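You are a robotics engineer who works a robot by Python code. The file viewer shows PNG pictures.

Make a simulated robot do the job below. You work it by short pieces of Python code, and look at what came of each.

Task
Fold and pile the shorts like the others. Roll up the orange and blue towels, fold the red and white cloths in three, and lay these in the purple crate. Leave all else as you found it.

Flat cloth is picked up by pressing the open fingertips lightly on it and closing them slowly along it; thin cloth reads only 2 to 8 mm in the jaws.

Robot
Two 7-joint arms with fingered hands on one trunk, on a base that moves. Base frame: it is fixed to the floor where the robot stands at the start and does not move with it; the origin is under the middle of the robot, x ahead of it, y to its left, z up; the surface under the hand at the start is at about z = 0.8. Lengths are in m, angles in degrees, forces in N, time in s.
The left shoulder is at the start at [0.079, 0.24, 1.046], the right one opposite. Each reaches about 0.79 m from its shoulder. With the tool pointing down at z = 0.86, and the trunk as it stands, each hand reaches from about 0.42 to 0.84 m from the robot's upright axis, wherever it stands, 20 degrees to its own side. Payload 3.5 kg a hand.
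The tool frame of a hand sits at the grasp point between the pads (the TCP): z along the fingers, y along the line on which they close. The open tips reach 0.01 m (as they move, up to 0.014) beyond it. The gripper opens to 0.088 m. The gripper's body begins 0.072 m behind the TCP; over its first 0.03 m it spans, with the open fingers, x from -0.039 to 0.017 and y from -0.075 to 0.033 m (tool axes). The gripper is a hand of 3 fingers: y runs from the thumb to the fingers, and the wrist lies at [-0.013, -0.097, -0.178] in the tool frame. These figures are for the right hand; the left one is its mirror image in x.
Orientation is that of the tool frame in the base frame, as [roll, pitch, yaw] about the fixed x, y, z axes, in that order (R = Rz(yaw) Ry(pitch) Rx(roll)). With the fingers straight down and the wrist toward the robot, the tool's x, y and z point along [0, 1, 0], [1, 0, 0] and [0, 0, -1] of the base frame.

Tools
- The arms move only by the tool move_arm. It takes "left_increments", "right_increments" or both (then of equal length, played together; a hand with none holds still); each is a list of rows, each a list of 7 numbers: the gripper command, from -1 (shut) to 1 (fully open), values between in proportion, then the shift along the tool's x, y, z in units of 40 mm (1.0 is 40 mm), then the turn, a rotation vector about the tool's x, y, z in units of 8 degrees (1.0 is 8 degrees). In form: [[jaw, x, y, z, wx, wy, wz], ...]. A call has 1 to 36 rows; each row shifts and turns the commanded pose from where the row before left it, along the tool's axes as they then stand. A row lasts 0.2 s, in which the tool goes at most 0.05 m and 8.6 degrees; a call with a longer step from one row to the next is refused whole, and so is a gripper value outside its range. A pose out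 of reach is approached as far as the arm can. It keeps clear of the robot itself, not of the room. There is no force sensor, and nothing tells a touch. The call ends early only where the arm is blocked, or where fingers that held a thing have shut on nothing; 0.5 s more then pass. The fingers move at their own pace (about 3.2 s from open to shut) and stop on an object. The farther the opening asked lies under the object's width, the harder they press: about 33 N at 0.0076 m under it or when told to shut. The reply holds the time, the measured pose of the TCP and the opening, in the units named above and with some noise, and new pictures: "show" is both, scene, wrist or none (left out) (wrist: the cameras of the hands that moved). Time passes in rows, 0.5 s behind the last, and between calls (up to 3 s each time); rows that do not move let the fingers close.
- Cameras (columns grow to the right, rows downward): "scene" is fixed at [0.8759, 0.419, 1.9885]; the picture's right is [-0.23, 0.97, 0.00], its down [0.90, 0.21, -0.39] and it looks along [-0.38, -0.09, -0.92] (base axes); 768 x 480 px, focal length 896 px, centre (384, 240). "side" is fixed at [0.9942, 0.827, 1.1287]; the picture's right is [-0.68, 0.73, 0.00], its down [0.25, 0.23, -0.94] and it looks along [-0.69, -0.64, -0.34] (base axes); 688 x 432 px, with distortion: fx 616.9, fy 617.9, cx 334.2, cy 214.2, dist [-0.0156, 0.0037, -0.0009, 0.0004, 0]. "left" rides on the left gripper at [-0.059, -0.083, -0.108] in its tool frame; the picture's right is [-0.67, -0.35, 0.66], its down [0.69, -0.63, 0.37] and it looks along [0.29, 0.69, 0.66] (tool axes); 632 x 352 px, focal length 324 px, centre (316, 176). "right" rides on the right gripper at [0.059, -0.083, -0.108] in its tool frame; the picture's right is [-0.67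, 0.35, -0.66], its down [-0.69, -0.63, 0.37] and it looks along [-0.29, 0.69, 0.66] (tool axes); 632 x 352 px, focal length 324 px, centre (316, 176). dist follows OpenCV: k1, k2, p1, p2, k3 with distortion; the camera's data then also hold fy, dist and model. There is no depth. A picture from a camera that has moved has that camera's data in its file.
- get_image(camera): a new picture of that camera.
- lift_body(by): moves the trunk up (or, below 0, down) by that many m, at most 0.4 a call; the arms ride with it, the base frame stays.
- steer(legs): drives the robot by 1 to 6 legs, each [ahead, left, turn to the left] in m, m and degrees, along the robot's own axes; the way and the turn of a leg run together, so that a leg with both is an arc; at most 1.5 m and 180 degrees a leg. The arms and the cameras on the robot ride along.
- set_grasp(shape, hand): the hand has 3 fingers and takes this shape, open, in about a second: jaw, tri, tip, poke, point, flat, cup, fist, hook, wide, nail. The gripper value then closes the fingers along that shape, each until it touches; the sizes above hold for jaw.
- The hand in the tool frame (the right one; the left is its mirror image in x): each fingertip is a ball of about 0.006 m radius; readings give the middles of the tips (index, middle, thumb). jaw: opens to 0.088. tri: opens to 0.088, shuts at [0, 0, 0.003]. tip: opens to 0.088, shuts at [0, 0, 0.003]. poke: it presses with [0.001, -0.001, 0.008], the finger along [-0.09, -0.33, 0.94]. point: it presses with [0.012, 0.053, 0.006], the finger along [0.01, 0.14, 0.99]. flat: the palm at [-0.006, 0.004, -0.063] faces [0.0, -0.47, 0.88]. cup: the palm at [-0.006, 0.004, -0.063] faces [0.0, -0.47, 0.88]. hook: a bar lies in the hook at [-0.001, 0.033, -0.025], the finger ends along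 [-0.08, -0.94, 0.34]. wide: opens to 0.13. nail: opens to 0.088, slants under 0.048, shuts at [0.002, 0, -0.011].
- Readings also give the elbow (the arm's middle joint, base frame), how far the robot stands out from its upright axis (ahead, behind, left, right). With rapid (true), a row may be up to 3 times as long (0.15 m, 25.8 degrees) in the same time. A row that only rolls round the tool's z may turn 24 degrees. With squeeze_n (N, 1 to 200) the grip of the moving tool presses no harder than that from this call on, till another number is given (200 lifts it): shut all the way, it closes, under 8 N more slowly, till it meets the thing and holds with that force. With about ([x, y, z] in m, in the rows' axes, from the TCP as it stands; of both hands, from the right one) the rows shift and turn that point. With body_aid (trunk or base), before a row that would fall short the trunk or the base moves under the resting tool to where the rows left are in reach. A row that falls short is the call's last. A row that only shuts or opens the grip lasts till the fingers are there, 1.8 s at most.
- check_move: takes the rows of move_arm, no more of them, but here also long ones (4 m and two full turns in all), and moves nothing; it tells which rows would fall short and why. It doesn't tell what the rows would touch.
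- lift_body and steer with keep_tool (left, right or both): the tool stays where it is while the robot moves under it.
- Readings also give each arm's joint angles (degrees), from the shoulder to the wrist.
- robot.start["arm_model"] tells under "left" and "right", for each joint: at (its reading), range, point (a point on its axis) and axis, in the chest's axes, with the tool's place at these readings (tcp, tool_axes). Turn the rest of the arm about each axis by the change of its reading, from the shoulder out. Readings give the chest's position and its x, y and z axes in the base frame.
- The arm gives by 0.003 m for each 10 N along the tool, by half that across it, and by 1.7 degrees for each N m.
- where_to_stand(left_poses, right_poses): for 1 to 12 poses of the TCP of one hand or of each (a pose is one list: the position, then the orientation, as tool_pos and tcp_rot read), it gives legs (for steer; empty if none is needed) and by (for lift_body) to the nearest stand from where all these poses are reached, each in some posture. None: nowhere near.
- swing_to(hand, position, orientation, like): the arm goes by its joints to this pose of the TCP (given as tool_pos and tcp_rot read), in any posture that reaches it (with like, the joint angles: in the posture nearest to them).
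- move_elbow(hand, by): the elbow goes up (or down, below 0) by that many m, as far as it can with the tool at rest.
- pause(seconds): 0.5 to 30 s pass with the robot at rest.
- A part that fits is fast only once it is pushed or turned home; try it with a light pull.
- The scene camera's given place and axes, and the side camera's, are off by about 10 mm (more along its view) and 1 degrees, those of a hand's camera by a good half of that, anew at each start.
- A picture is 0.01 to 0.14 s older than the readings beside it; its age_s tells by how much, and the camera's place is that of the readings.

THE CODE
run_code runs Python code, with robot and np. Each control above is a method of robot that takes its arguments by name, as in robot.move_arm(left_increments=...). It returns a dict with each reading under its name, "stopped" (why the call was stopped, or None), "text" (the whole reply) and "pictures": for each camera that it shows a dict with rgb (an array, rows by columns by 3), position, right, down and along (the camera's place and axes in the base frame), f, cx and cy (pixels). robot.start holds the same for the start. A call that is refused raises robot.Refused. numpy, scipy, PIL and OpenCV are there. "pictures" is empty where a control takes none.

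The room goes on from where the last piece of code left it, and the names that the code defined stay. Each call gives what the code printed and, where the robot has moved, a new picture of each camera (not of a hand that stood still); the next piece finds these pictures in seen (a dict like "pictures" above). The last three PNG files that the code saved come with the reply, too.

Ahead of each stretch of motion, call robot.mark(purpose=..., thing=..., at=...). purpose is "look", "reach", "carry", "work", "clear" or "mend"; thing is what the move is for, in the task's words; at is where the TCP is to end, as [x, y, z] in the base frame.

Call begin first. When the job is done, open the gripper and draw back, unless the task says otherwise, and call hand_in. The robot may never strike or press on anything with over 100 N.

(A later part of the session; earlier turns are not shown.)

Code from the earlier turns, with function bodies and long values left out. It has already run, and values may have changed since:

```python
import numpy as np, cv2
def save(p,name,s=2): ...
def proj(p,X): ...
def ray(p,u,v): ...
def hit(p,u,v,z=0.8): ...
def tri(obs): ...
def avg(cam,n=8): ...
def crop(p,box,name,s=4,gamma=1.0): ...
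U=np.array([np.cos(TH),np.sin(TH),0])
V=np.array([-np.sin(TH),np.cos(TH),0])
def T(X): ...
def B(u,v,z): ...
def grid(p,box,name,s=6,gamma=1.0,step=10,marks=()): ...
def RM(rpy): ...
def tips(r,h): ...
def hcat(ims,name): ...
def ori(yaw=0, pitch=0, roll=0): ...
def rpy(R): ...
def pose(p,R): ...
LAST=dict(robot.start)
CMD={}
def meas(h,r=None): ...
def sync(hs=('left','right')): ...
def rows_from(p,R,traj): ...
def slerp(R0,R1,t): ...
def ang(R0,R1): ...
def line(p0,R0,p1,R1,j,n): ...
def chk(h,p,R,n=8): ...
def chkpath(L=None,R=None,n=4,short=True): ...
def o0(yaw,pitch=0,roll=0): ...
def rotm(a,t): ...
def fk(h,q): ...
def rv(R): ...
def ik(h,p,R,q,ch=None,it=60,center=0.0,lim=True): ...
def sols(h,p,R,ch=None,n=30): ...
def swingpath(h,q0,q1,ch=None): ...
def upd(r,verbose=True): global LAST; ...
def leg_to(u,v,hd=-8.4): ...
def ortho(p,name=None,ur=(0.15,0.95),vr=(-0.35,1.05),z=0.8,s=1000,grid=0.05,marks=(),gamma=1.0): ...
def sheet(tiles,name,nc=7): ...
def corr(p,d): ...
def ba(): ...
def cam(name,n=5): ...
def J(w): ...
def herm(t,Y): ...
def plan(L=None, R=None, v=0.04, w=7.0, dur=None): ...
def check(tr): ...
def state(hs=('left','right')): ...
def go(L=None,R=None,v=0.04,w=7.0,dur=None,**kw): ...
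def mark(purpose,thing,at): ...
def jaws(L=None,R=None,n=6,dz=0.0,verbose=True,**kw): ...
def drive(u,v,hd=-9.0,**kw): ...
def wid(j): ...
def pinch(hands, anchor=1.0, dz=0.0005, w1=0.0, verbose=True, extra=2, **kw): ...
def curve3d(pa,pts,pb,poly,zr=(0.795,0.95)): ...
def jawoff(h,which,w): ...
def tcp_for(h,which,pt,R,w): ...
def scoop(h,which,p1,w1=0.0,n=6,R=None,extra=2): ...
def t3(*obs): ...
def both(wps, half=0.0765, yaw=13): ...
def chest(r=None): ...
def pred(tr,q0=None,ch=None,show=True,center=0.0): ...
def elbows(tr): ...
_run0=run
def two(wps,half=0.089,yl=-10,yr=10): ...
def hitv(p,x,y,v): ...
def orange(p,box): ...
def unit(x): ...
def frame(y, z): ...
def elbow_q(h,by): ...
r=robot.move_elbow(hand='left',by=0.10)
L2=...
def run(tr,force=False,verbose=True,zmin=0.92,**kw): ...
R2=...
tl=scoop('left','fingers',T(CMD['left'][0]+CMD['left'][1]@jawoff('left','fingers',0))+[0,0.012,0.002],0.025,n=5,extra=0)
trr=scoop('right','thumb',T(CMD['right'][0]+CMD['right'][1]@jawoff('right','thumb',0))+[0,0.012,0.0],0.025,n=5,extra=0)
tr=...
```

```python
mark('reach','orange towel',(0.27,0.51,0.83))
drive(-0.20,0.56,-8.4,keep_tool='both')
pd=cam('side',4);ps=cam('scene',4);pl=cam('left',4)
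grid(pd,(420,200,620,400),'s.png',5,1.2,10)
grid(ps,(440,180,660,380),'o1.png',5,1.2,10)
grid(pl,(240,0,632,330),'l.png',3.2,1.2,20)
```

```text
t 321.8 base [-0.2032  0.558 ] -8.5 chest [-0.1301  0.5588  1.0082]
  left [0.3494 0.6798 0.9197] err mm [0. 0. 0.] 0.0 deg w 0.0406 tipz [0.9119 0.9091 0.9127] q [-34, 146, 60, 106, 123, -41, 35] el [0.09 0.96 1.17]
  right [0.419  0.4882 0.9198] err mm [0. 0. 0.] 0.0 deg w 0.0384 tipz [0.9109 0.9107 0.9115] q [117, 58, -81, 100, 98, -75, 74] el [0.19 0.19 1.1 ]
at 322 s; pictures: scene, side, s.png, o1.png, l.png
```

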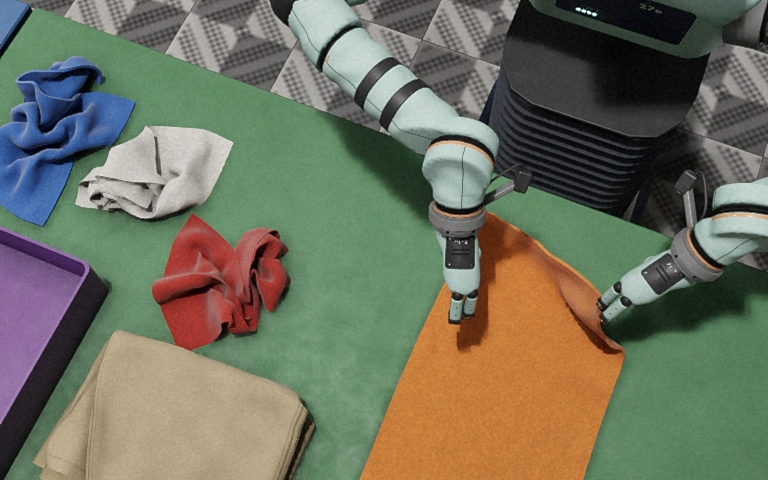

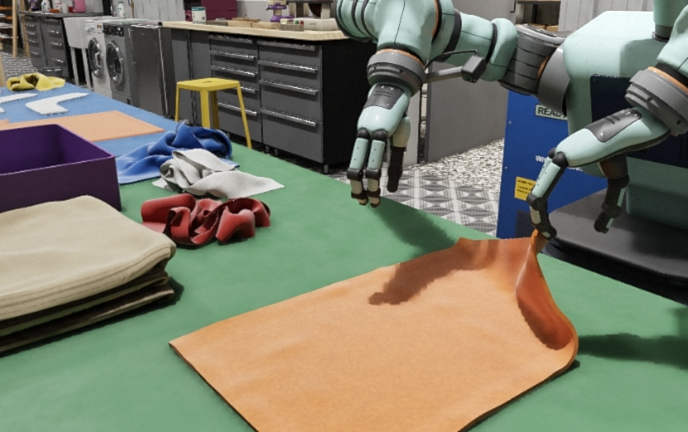

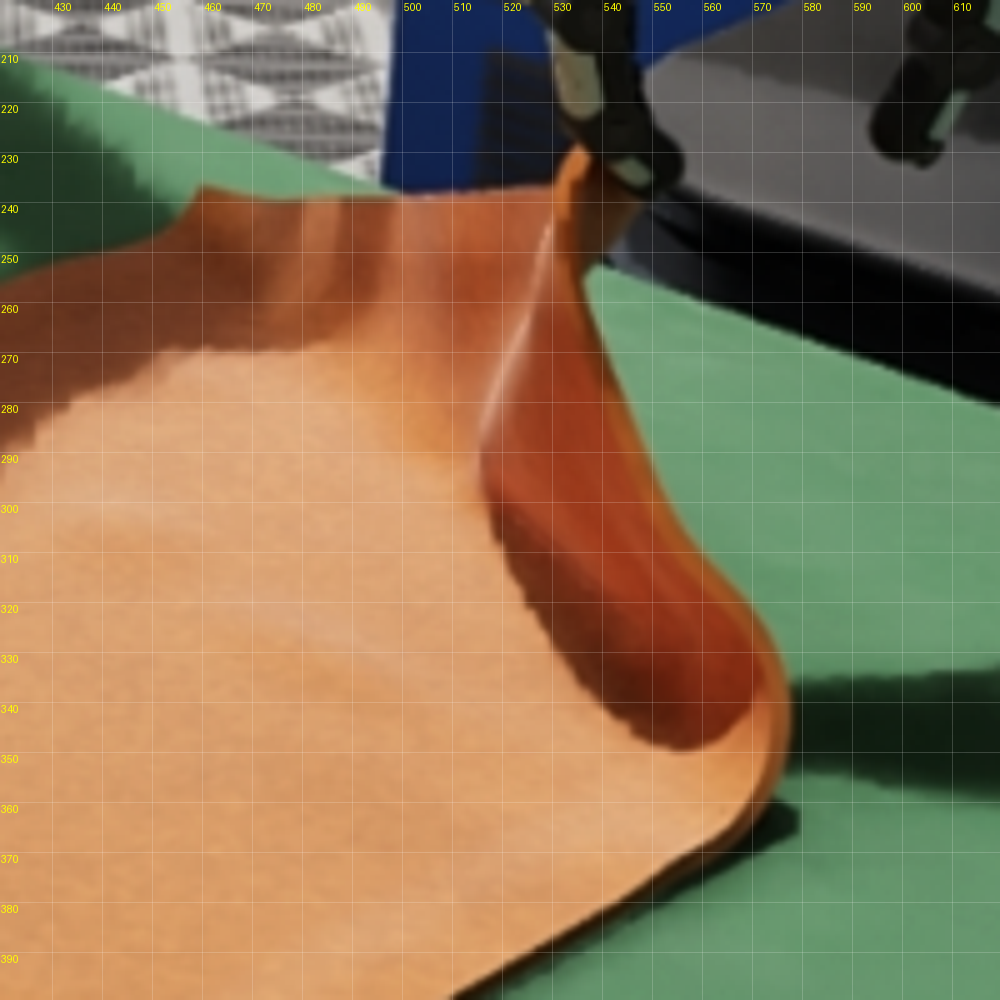

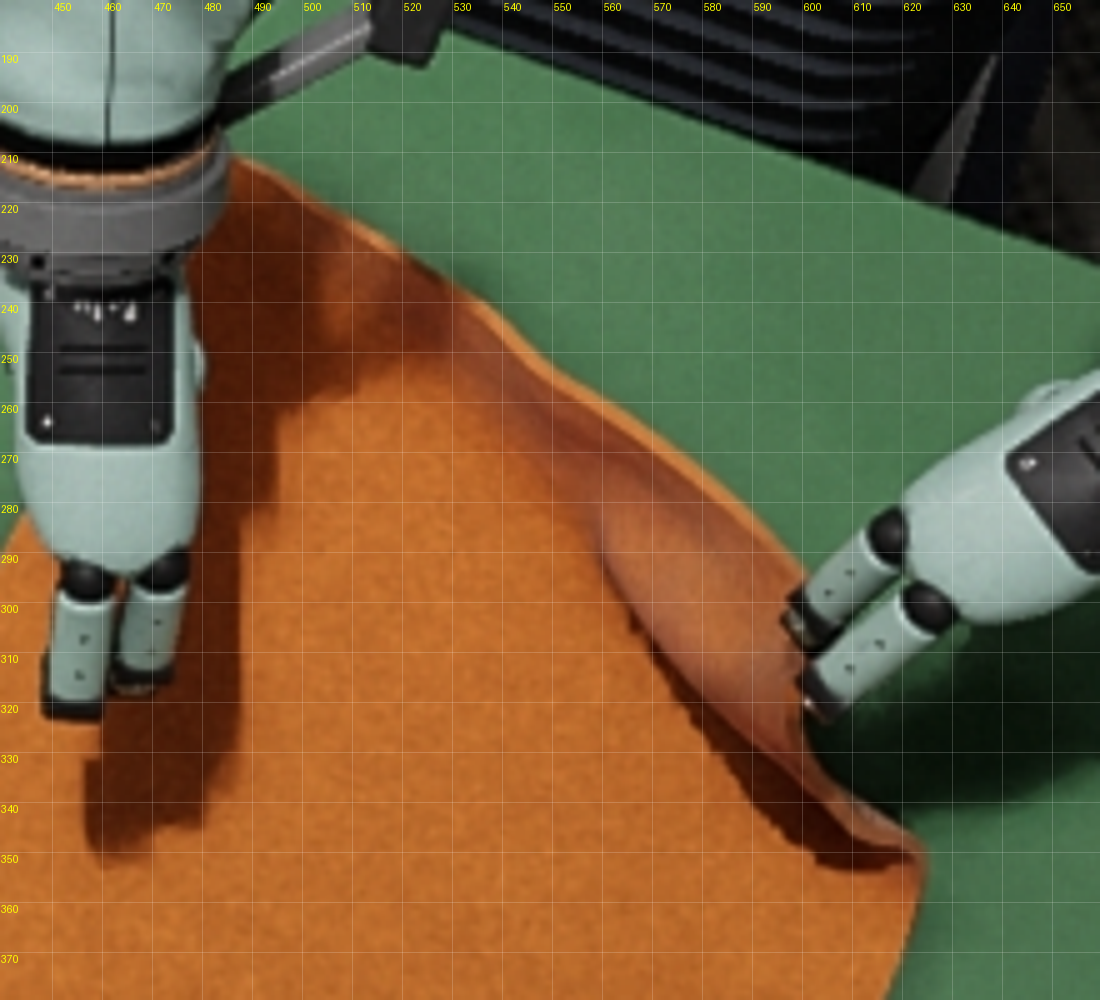

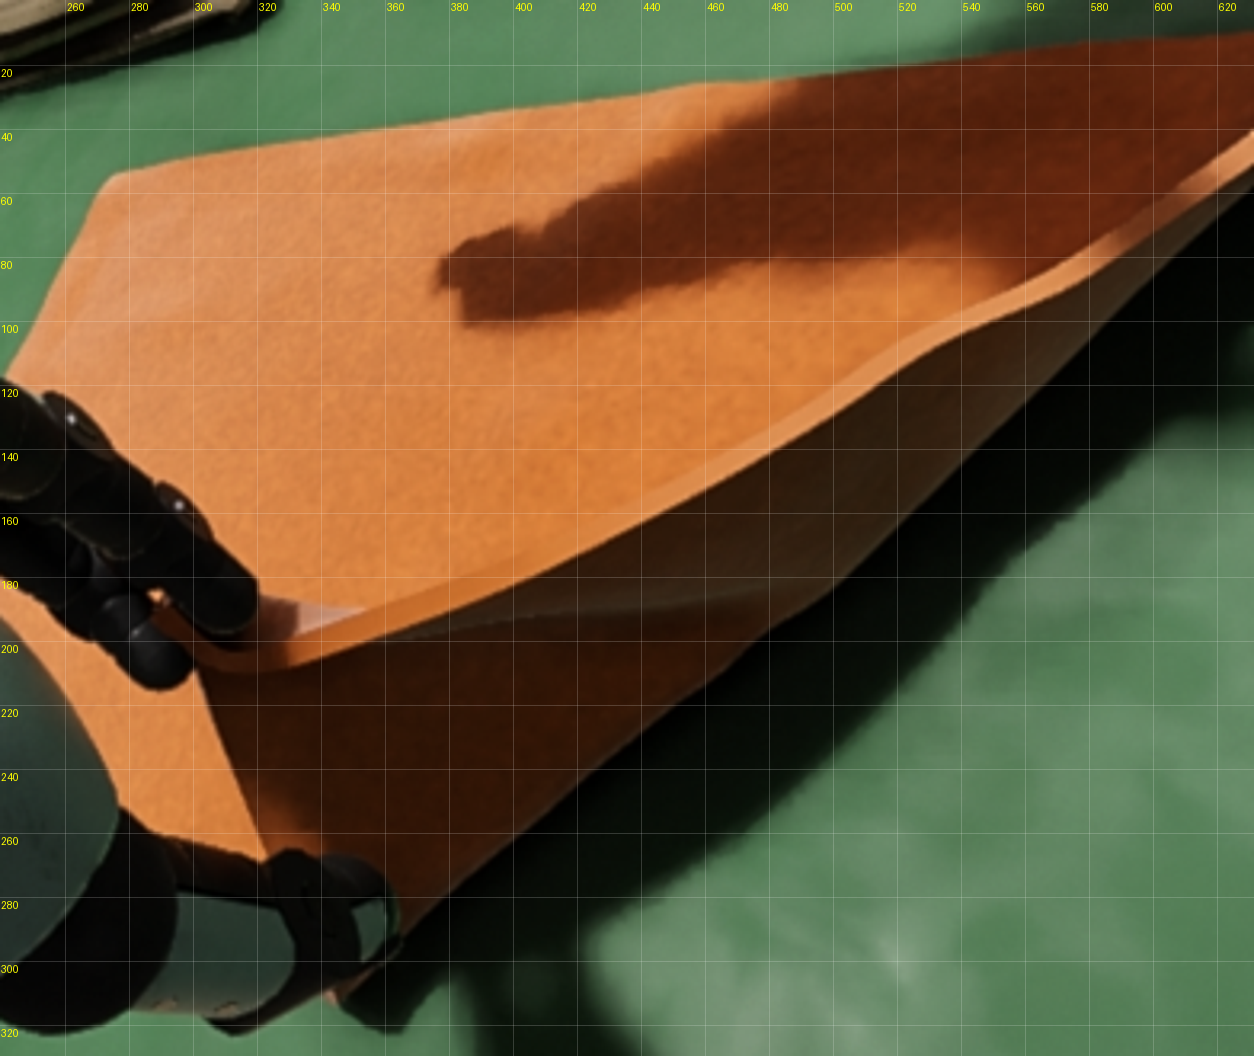

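```python
eg=[(478,206),(485,211),(500,220),(520,231),(535,240),(548,253),(570,267),(590,284),(600,295)]
curve3d(pd,[(460,237),(470,239),(480,239),(490,239),(500,238.5),(515,238),(528,237)],ps,eg,zr=(0.8,0.95));print()
curve3d(pl,[(630,46),(600,68),(570,87),(540,100),(500,125),(440,158),(380,187)],ps,eg,zr=(0.8,0.95))
print([T(x) for x in tips(LAST,'left')])
```

```text
(460, 237) [0.2474 0.463  0.8125] 0.7
(470, 239) [0.2564 0.4872 0.8195] 0.2
(480, 239) [0.2653 0.51   0.829 ] 0.1
(490, 239) [0.2728 0.5309 0.8375] 0.1
(500, 238.5) [0.2817 0.5517 0.847 ] 0.2
(515, 238) [0.3048 0.588  0.865 ] 0.3
(528, 237) [0.316  0.6117 0.8765] 0.1

(630, 46) [0.2689 0.5204 0.8325] 0.1
(600, 68) [0.2778 0.5423 0.843 ] 0.0
(570, 87) [0.2868 0.56   0.8515] 0.1
(540, 100) [0.2965 0.5727 0.8585] 0.1
(500, 125) [0.308  0.5943 0.8685] 0.1
(440, 158) [0.3245 0.6234 0.884 ] 0.1
(380, 187) [0.3424 0.6481 0.8965] 0.2
[array([0.368 , 0.6606, 0.9179]), array([0.3762, 0.6727, 0.9151]), array([0.3279, 0.6952, 0.9187])]
at 322 s; pictures: none, as the robot has not moved
```

```python
Rg=ori(-12,22,15);zt=np.array([Rg[:,2]@U,Rg[:,2]@V,Rg[2,2]]);P=np.array([0.275,0.513,0.8215])
tr=plan(R=[(P-zt*0.05+[0.01,0,0.015],Rg,J(0.036)),(P-zt*0.025,Rg,J(0.036)),(P,Rg,J(0.036))],v=[0.04,0.018,0.01])
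print(check(tr),len(tr['right']));o=pred(tr)
mark('reach','orange towel',tuple(P))
if run(tr):
    pr=cam('right',2);grid(pr,(100,80,460,352),'r.png',3.2,1.3,20)
```

```text
every row is in reach 13
 pred right q [79, 41, -68, 140, 68, -147, 165] el end [0.19 0.21 0.9 ] min z 0.90 v 0.17..0.22 err 0.0370
NOT RUN: low elbow right [0.19 0.22 0.9 ]
at 322 s; pictures: scene, side
```

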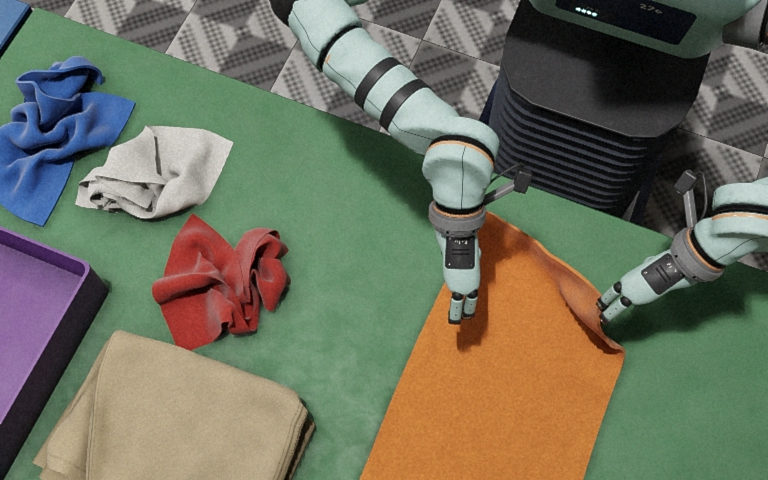

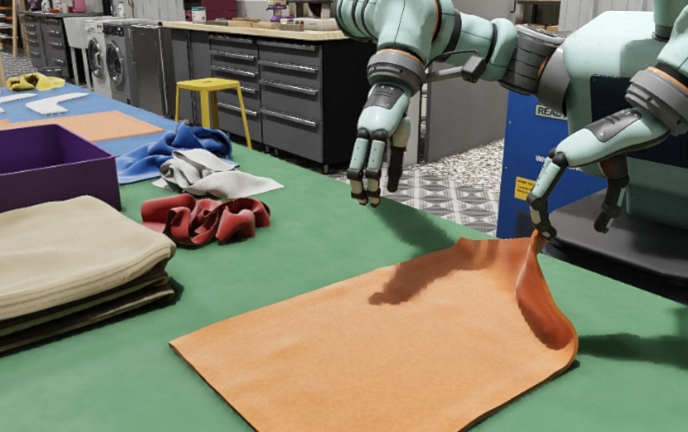

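```python
Rg=ori(0,10,5);zt=np.array([Rg[:,2]@U,Rg[:,2]@V,Rg[2,2]]);P=np.array([0.273,0.514,0.8195])
tr=plan(R=[(P-zt*0.05+[0.01,0,0.015],Rg,J(0.036)),(P-zt*0.025,Rg,J(0.036)),(P,Rg,J(0.036))],v=[0.04,0.018,0.01])
print(check(tr),len(tr['right']));o=pred(tr)
if run(tr):
    pr=cam('right',2);grid(pr,(100,80,460,352),'r.png',3.2,1.3,20)
```

```text
every row is in reach 11
 pred right q [118, 50, -98, 136, 74, -101, 154] el end [0.21 0.23 1.09] min z 1.09 v 0.18..0.23 err 0.0002
t 324.6 base [-0.2031  0.5579] -8.5 chest [-0.1305  0.559   1.0082]
  right [0.2731 0.5136 0.8192] err mm [ 0.1 -0.4 -0.3] 0.2 deg w 0.0355 tipz [0.8146 0.8141 0.8056] q [117, 50, -97, 137, 75, -103, 155] el [0.2  0.23 1.09]
at 325 s; pictures: scene, right, side, r.png
```

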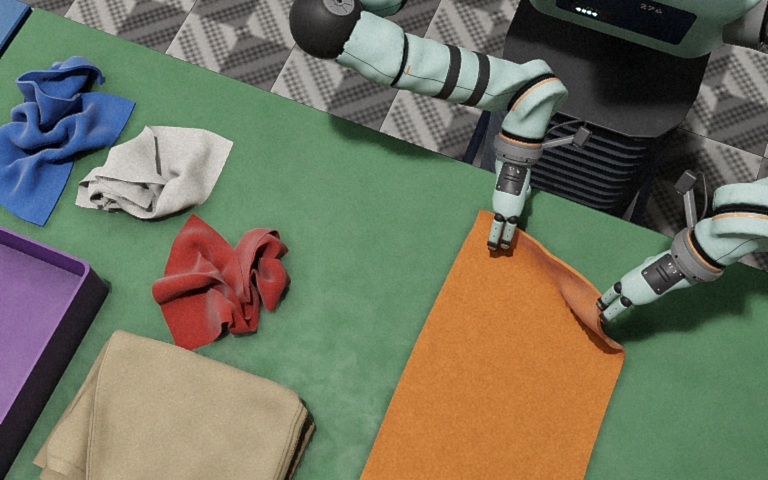

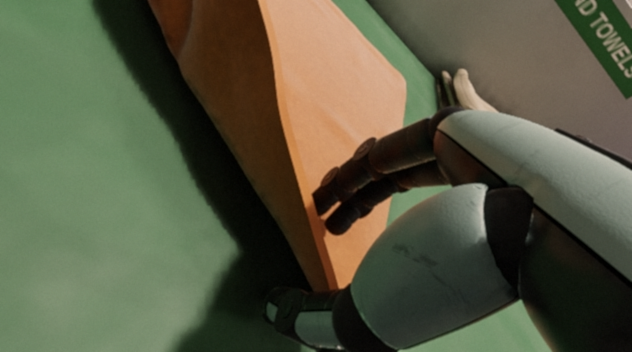

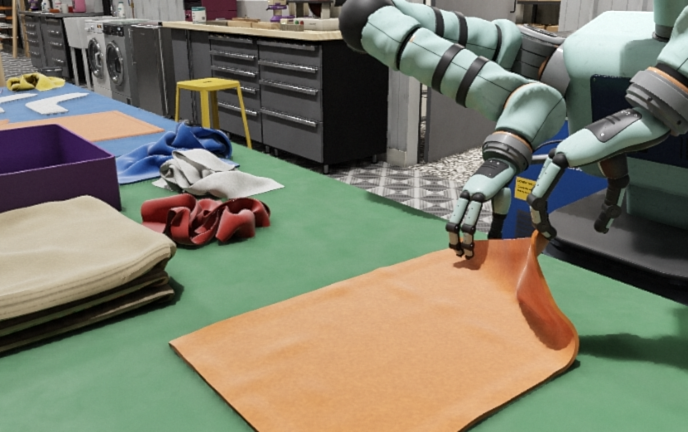

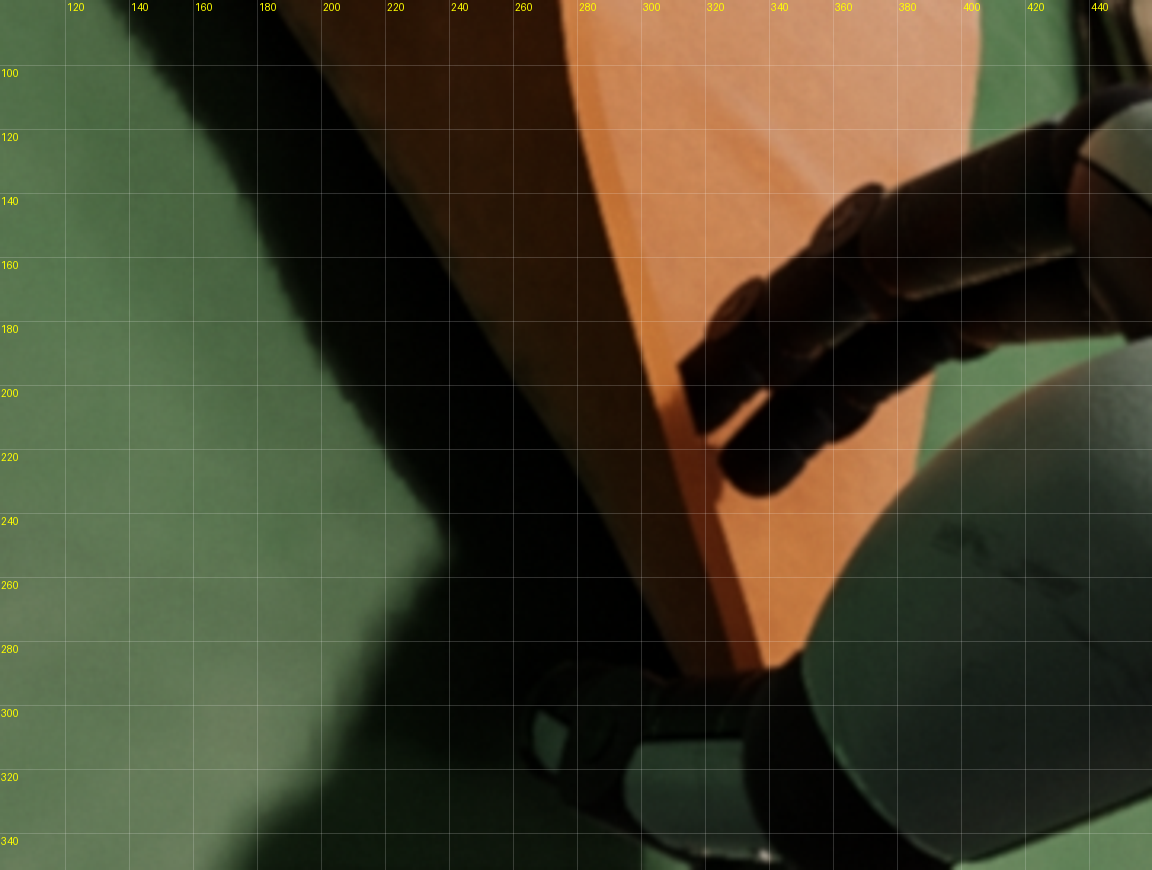

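```python
jaws(R=0,n=5,verbose=False)
mark('work','orange towel',(0.372,0.51,0.838))
tr=plan(L=[((0.348,0.69,0.905),ori(-32,0,-5),None),((0.352,0.705,0.88),ori(-28,-5,-5),None),((0.358,0.714,0.852),ori(-25,-10,-5),None)],
        R=[((0.295,0.511,0.86),ori(3,-8,3),-1),((0.342,0.51,0.865),ori(5,-32,0),-1),((0.372,0.51,0.838),ori(5,-50,0),-1)],v=0.015,w=6)
print(check(tr),len(tr['right']));o=pred(tr)
if run(tr):
    pd=cam('side',3);ps=cam('scene',3);pl=cam('left',2);pr=cam('right',2)
    grid(pd,(380,160,640,400),'s.png',4.5,1.2,20)
```

```text
every row is in reach 12
 pred left q [-48, 147, 65, 100, 117, -50, 46] el end [0.11 0.96 1.13] min z 1.13 v 0.95..0.96 err 0.0099
 pred right q [115, 32, -91, 56, 152, -113, 78] el end [0.23 0.32 1.06] min z 1.06 v 0.21..0.32 err 0.0001
t 330.2 base [-0.2031  0.5579] -8.5 chest [-0.1297  0.5592  1.0075]
  left [0.358  0.7148 0.8524] err mm [0.  0.8 0.4] 0.4 deg w 0.0406 tipz [0.8399 0.838  0.8498] q [-55, 146, 76, 101, 113, -56, 50] el [0.11 0.97 1.12]
  right [0.3714 0.5106 0.8383] err mm [-0.6  0.6  0.3] 0.2 deg w 0.0022 tipz [0.8254 0.8271 0.8357] q [115, 33, -90, 58, 151, -113, 80] el [0.23 0.31 1.06]
at 330 s; pictures: scene, right, left, side, s.png
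```

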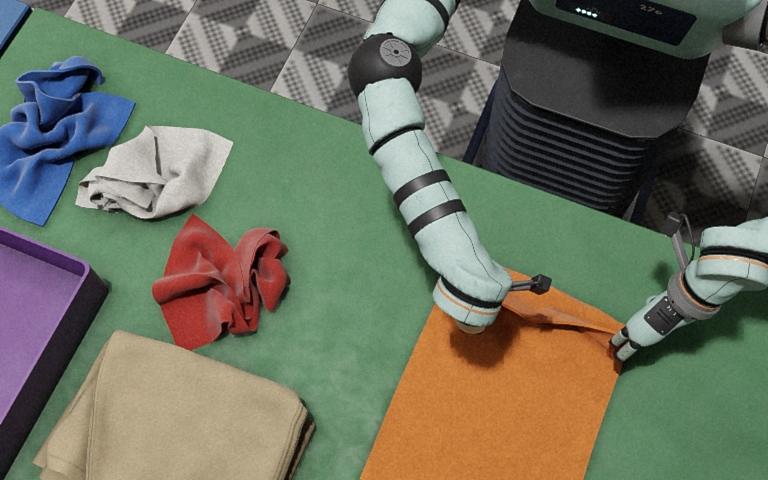

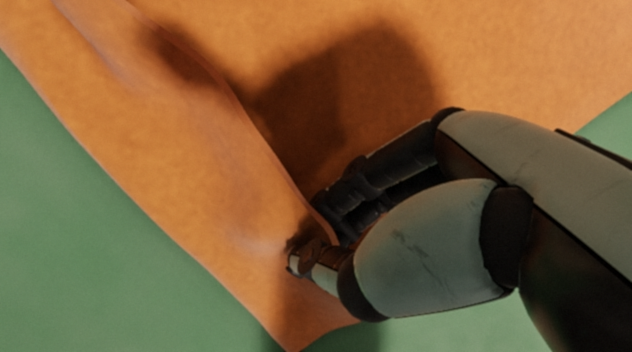

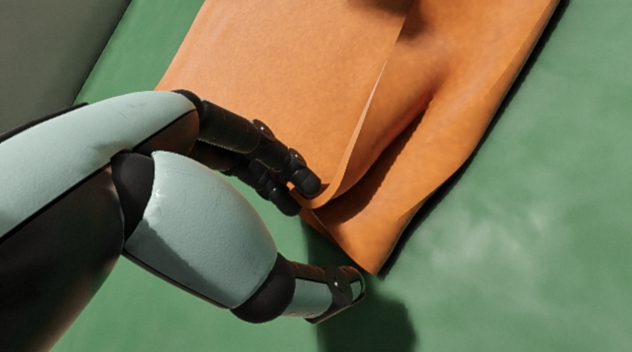

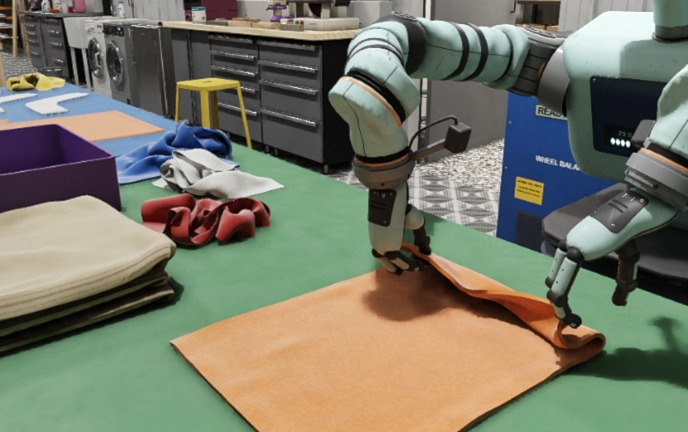

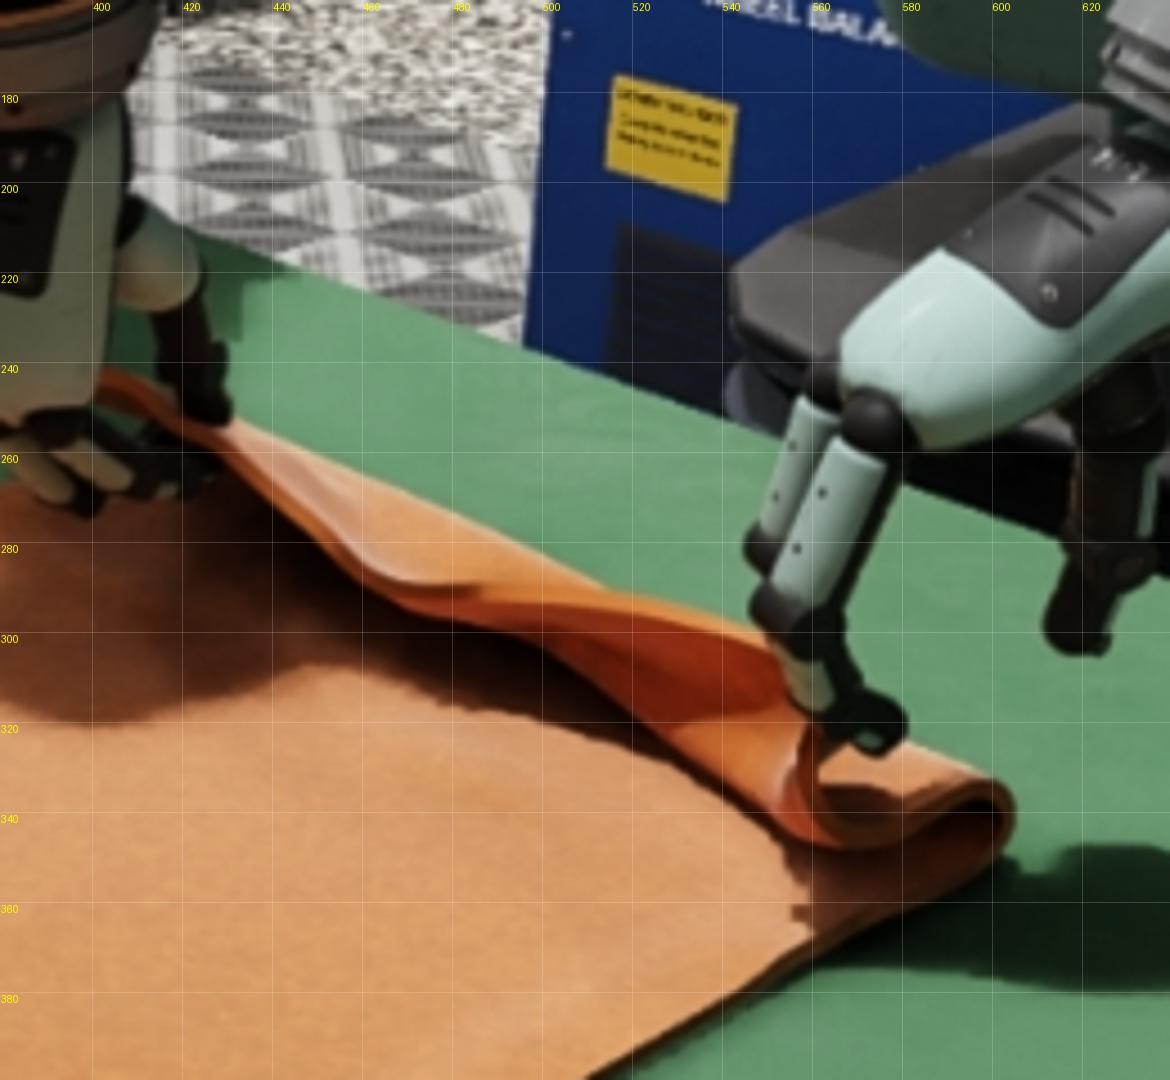

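```python
ortho(ps,'o1.png',(0.24,0.48),(0.40,0.76),0.812,3000,grid=0.02)
for px in [(377,273),(420,205),(470,155),(520,60),(555,5)]: print('L',px,T(hit(pl,*px,0.812)))
for px in [(287,352),(200,262),(100,160),(10,58)]: print('R',px,T(hit(pr,*px,0.812)))
print(hitv(pd,605,340,0.718),hitv(pd,565,346,0.712),hitv(pd,598,332,0.718))
```

```text
L (377, 273) [0.3404 0.7226 0.812 ]
L (420, 205) [0.3369 0.683  0.812 ]
L (470, 155) [0.3266 0.6514 0.812 ]
L (520, 60) [0.3261 0.5995 0.812 ]
L (555, 5) [0.3233 0.569  0.812 ]
R (287, 352) [0.3192 0.4575 0.812 ]
R (200, 262) [0.3232 0.5282 0.812 ]
R (100, 160) [0.3264 0.5911 0.812 ]
R (10, 58) [0.3316 0.6387 0.812 ]
[0.32827247 0.718      0.80277962] [0.39298281 0.712      0.81903008] [0.34566442 0.718      0.81851385]
at 330 s; pictures: o1.png
```

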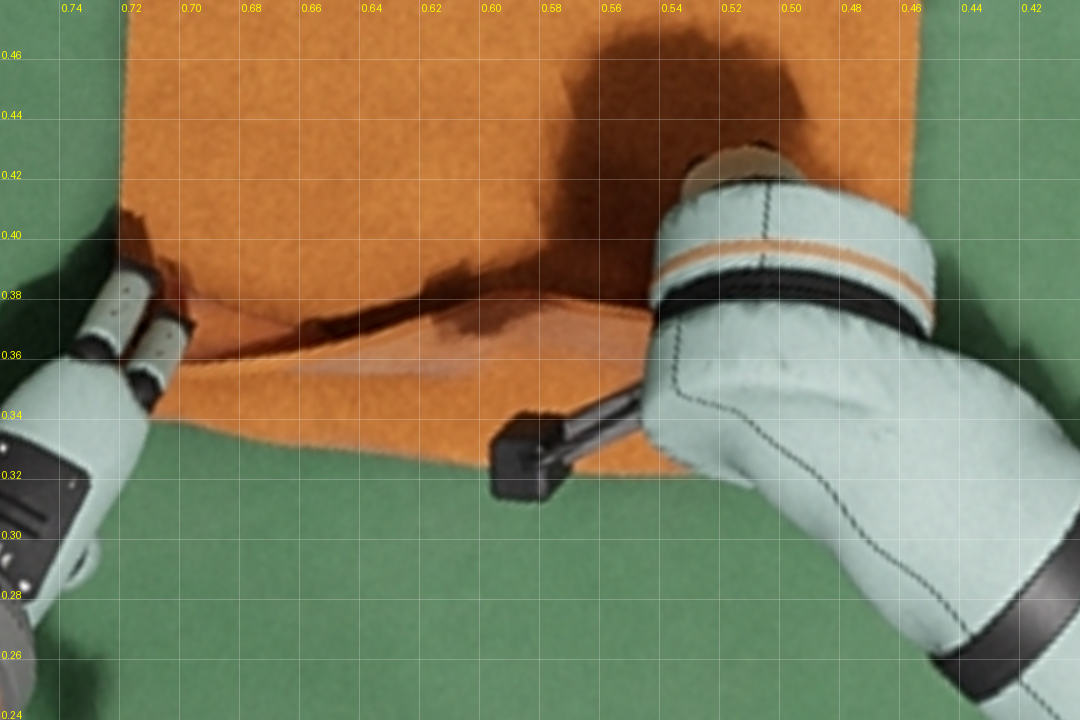

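```python
mark('mend','orange towel',(0.39,0.775,0.85))
tr=plan(L=[((0.385,0.722,0.846),ori(-20,-8,-3),None),((0.395,0.745,0.843),ori(-18,-8,0),None),((0.398,0.772,0.85),ori(-18,-5,0),None)],v=0.008,w=6)
print(check(tr),len(tr['left']));o=pred(tr)
if run(tr):
    pd=cam('side',3);ps=cam('scene',3);pl=cam('left',2)
    grid(pd,(380,160,688,400),'s.png',4,1.2,20)
```

```text
left hand would fall short: row 3, 4 (row 3: joint 1, 2 at its end (1 is at the shoulder); short by 0.006 m and 1.0 degrees; another posture of the arm reaches the last pose; with body_aid the robot looks for a place from which the rows are in reach) 13
 pred left q [-61, 143, 79, 96, 104, -56, 51] el end [0.11 0.99 1.1 ] min z 1.10 v 0.96..0.99 err 0.0116
NOT RUN: left hand would fall short: row 3, 4 (row 3: joint 1, 2 at its end (1 is at the shoulder); short by 0.006 m and 1.0 degrees; another posture of the arm reaches the last pose; with body_aid the robot looks for a place from which the rows are in reach)
at 330 s; pictures: scene, side
```

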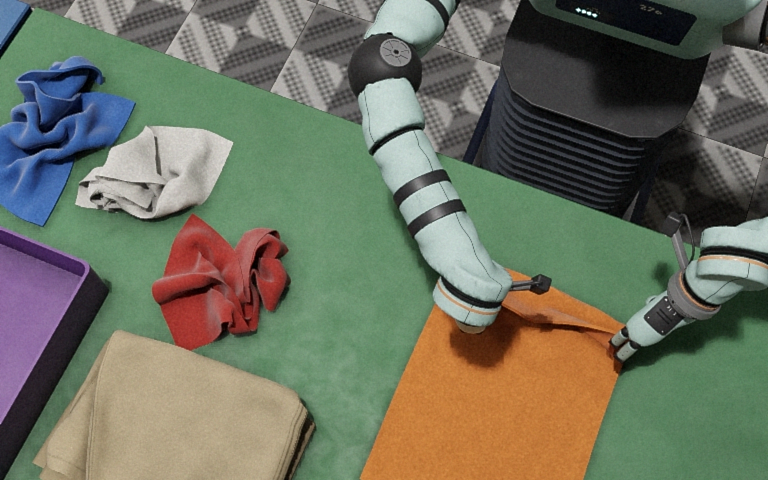

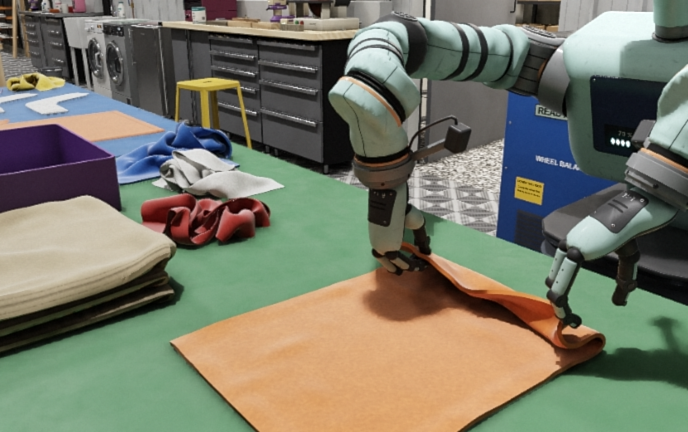

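```python
tr=plan(L=[((0.382,0.724,0.846),ori(-22,0,-3),None),((0.392,0.747,0.843),ori(-20,3,0),None),((0.395,0.774,0.85),ori(-20,3,0),None)],v=0.008,w=6)
print(check(tr),len(tr['left']));o=pred(tr)
if run(tr):
    pd=cam('side',3);ps=cam('scene',3);pl=cam('left',2)
    grid(pd,(380,160,688,400),'s.png',4,1.2,20)
```

```text
every row is in reach 12
 pred left q [-57, 138, 72, 103, 91, -43, 54] el end [0.09 1.   1.11] min z 1.11 v 0.97..1.00 err 0.0003
t 333.1 base [-0.2031  0.5579] -8.5 chest [-0.1299  0.5594  1.0079]
  left [0.3945 0.7746 0.85  ] err mm [-0.5  0.6  0. ] 0.4 deg w 0.0406 tipz [0.8428 0.8428 0.8416] q [-50, 139, 64, 104, 92, -40, 55] el [0.09 1.   1.12]
at 333 s; pictures: scene, left, side, s.png
```

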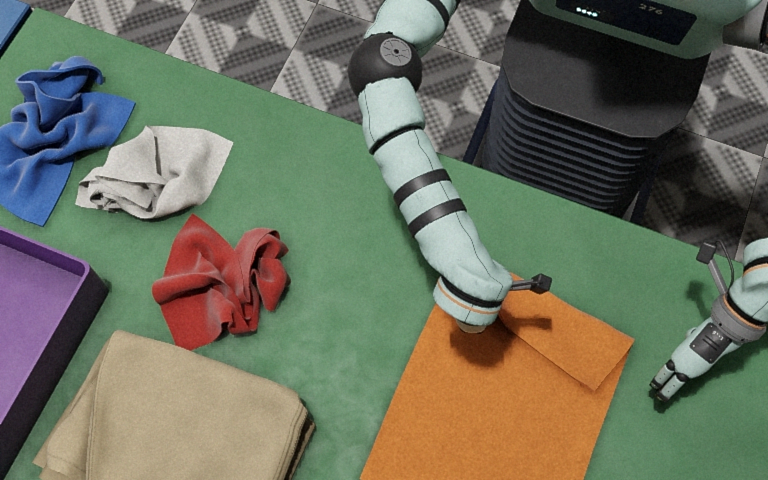

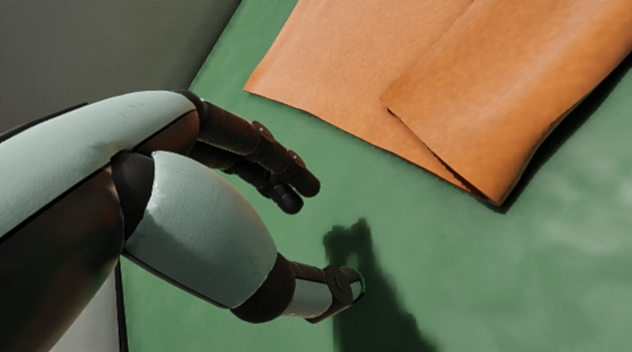

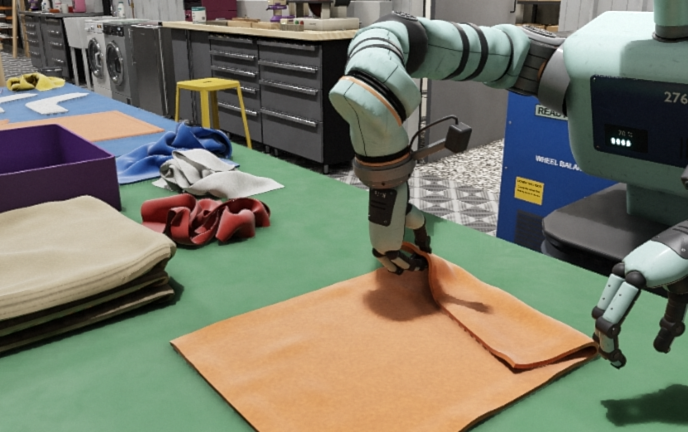

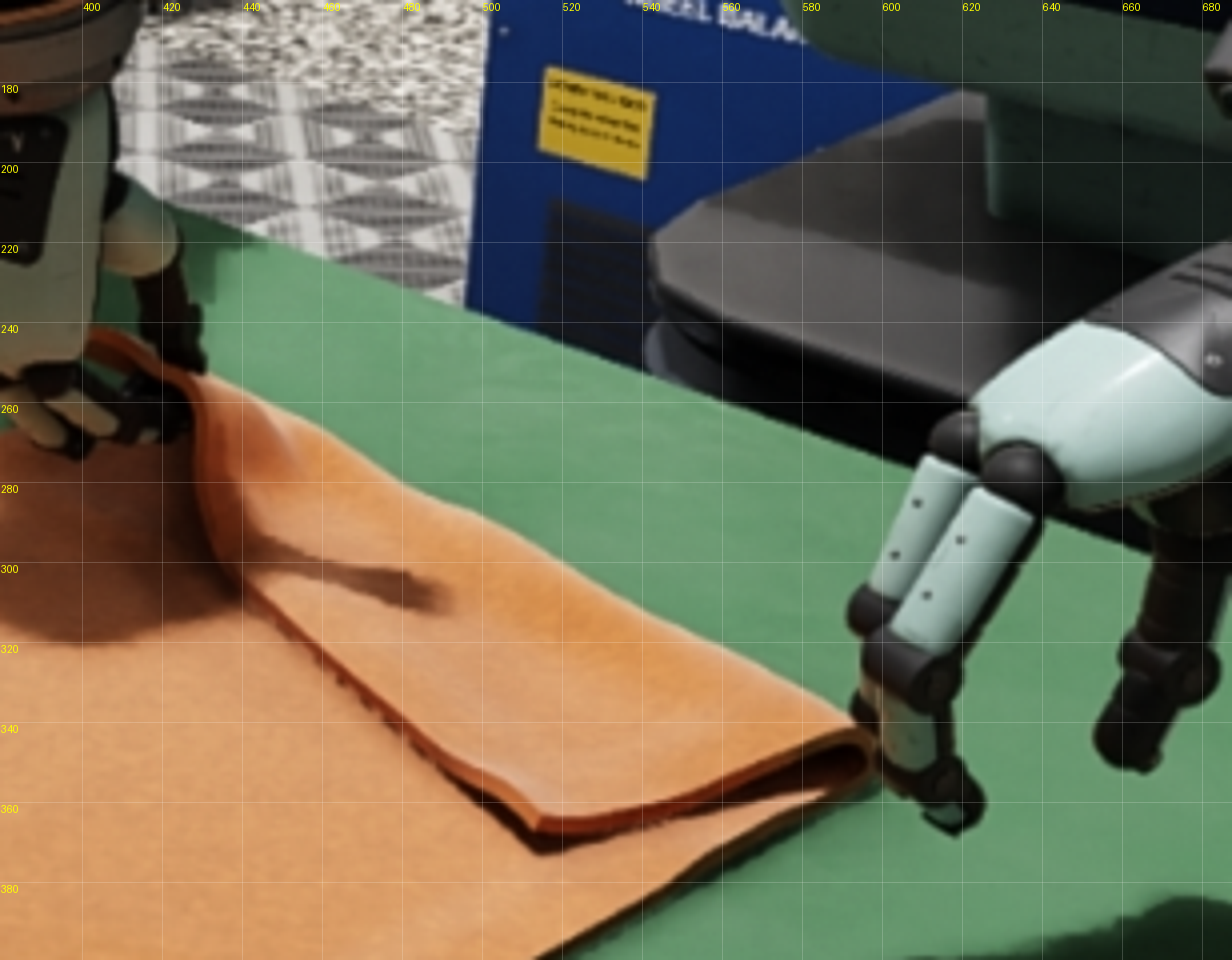

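```python
ps=cam('scene',3);ortho(ps,'o1.png',(0.26,0.50),(0.40,0.76),0.810,3000,grid=0.02)
ch=chest()
pa=B(0.34,0.77,0.92);Ra=ori(-25,10,0)
qa=pred(plan(L=[(T(pa),Ra,1)]))['left']
for pb,Rb in (((0.37,0.665,0.92),ori(-8,0,0)),):
  for seed in ([110,60,-75,120,95,-85,100],[80,75,-45,120,95,-85,70],[100,70,-70,120,95,-75,90]):
    qb,e,el,m=ik('left',B(*pb),Rb,seed,ch);print(qb.round(),e,T(el).round(2))
    for t in np.linspace(0,1,7):
        x,Q,pts,axs=fk('left',qa+(qb-qa)*t);print('   ',T(ch[0]+ch[1]@x).round(2),T(ch[0]+ch[1]@pts[3]).round(2))
```

```text
pred left q [-42, 126, 68, 119, 92, -44, 55] el end [0.03 1.04 1.13] min z 1.12 v 1.00..1.04 err 0.0015
[113.  65. -76. 114.  97. -90.  97.] 0.0015410404851115358 [0.17 0.96 1.09]
    [0.34 0.77 0.92] [0.03 1.04 1.13]
    [0.35 0.87 0.95] [-0.02  1.06  1.12]
    [0.35 0.92 0.94] [-0.04  1.08  1.08]
    [0.36 0.9  0.92] [-0.01  1.09  1.03]
    [0.38 0.82 0.9 ] [0.05 1.07 1.  ]
    [0.38 0.73 0.9 ] [0.13 1.02 1.03]
    [0.37 0.66 0.92] [0.17 0.96 1.09]
[  99.   60.  -56.  114.   98. -106.   99.] 0.0015414187570160515 [0.18 0.96 1.03]
    [0.34 0.77 0.92] [0.03 1.04 1.13]
    [0.35 0.87 0.95] [-0.02  1.06  1.12]
    [0.34 0.93 0.94] [-0.04  1.09  1.07]
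    [0.35 0.92 0.92] [-0.02  1.09  1.01]
    [0.37 0.85 0.89] [0.05 1.07 0.98]
    [0.38 0.75 0.9 ] [0.12 1.02 0.98]
    [0.37 0.66 0.92] [0.18 0.96 1.03]
[112.  65. -73. 114.  98. -91.  97.] 0.0015374370309960879 [0.17 0.96 1.09]
    [0.34 0.77 0.92] [0.03 1.04 1.13]
    [0.35 0.87 0.95] [-0.02  1.06  1.12]
    [0.35 0.92 0.94] [-0.04  1.08  1.08]
    [0.36 0.9  0.92] [-0.01  1.09  1.03]
    [0.37 0.83 0.9 ] [0.05 1.07 1.  ]
    [0.38 0.73 0.9 ] [0.12 1.02 1.02]
    [0.37 0.66 0.92] [0.17 0.96 1.09]
at 333 s; pictures: o1.png
```

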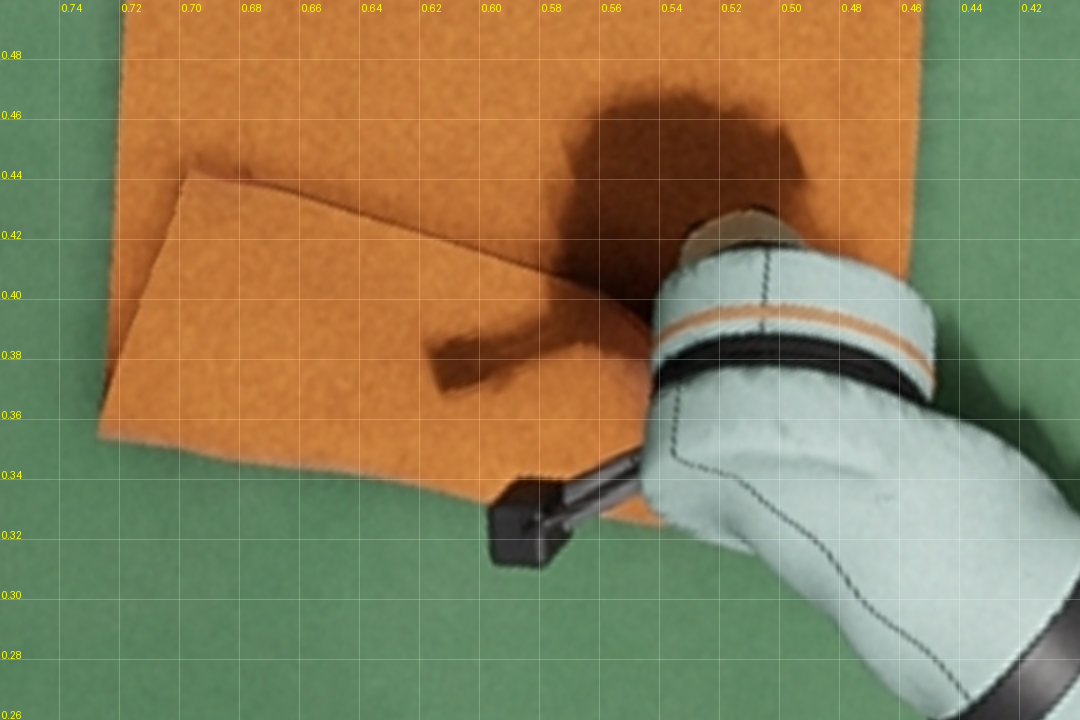

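```python
mark('reach','orange towel',(0.397,0.657,0.90))
go(L=[((0.32,0.735,0.93),ori(-20,5,0),1)],v=0.035)
Rb=ori(-8,-12,0)
r=robot.swing_to(hand='left',position=B(0.39,0.66,0.91).tolist(),orientation=list(map(float,rpy(Rb))),like=[110,62,-72,105,100,-88,90])
upd(r,False);print(r['stopped']);sync(('left',));state(('left',))
# right hand: fingers out from under the flap, thumb over the fold
R1=ori(7,-42,0);R2=ori(7,-20,0);R3=ori(7,0,0)
tr=plan(R=[(tcp_for('right','fingers',(0.388,0.512,0.822),R1,0.025),R1,J(0.025)),(tcp_for('right','fingers',(0.405,0.514,0.822),R2,0.07),R2,J(0.07)),(tcp_for('right','fingers',(0.405,0.514,0.822),ori(7,-8,0),0.088),ori(7,-8,0),1)],dur=[4,6,3])
print(check(tr));pred(tr);run(tr)
pd=cam('side',3);ps=cam('scene',3);pl=cam('left',2);pr=cam('right',2)
ortho(ps,'o1.png',(0.26,0.50),(0.40,0.76),0.810,3000,grid=0.02)
```

```text
t 334.8 base [-0.2031  0.5579] -8.5 chest [-0.1299  0.5594  1.0078]
  left [0.3195 0.7357 0.9295] err mm [-0.5  0.7 -0.5] 0.1 deg w 0.0826 tipz [0.9262 0.9241 0.9188] q [-34, 132, 66, 122, 97, -55, 71] el [0.04 1.01 1.15]
None
t 338.7 base [-0.2031  0.558 ] -8.5 chest [-0.1292  0.5591  1.0072]
  left [0.3897 0.6598 0.9102] err mm [0. 0. 0.] 0.0 deg w 0.0826 tipz [0.8925 0.89   0.9142] q [114, 58, -75, 99, 111, -96, 89] el [0.19 0.93 1.09]
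every row is in reach
 pred right q [117, 52, -90, 108, 95, -82, 105] el end [0.21 0.22 1.09] min z 1.05 v 0.22..0.31 err 0.0002
t 341.6 base [-0.2031  0.558 ] -8.5 chest [-0.1298  0.5586  1.0079]
  right [0.3555 0.5102 0.8321] err mm [-0.5  0.2  0.2] 0.4 deg w 0.088 tipz [0.8178 0.8151 0.8316] q [117, 52, -91, 109, 94, -81, 105] el [0.2  0.22 1.09]
at 342 s; pictures: scene, right, left, side, o1.png
```

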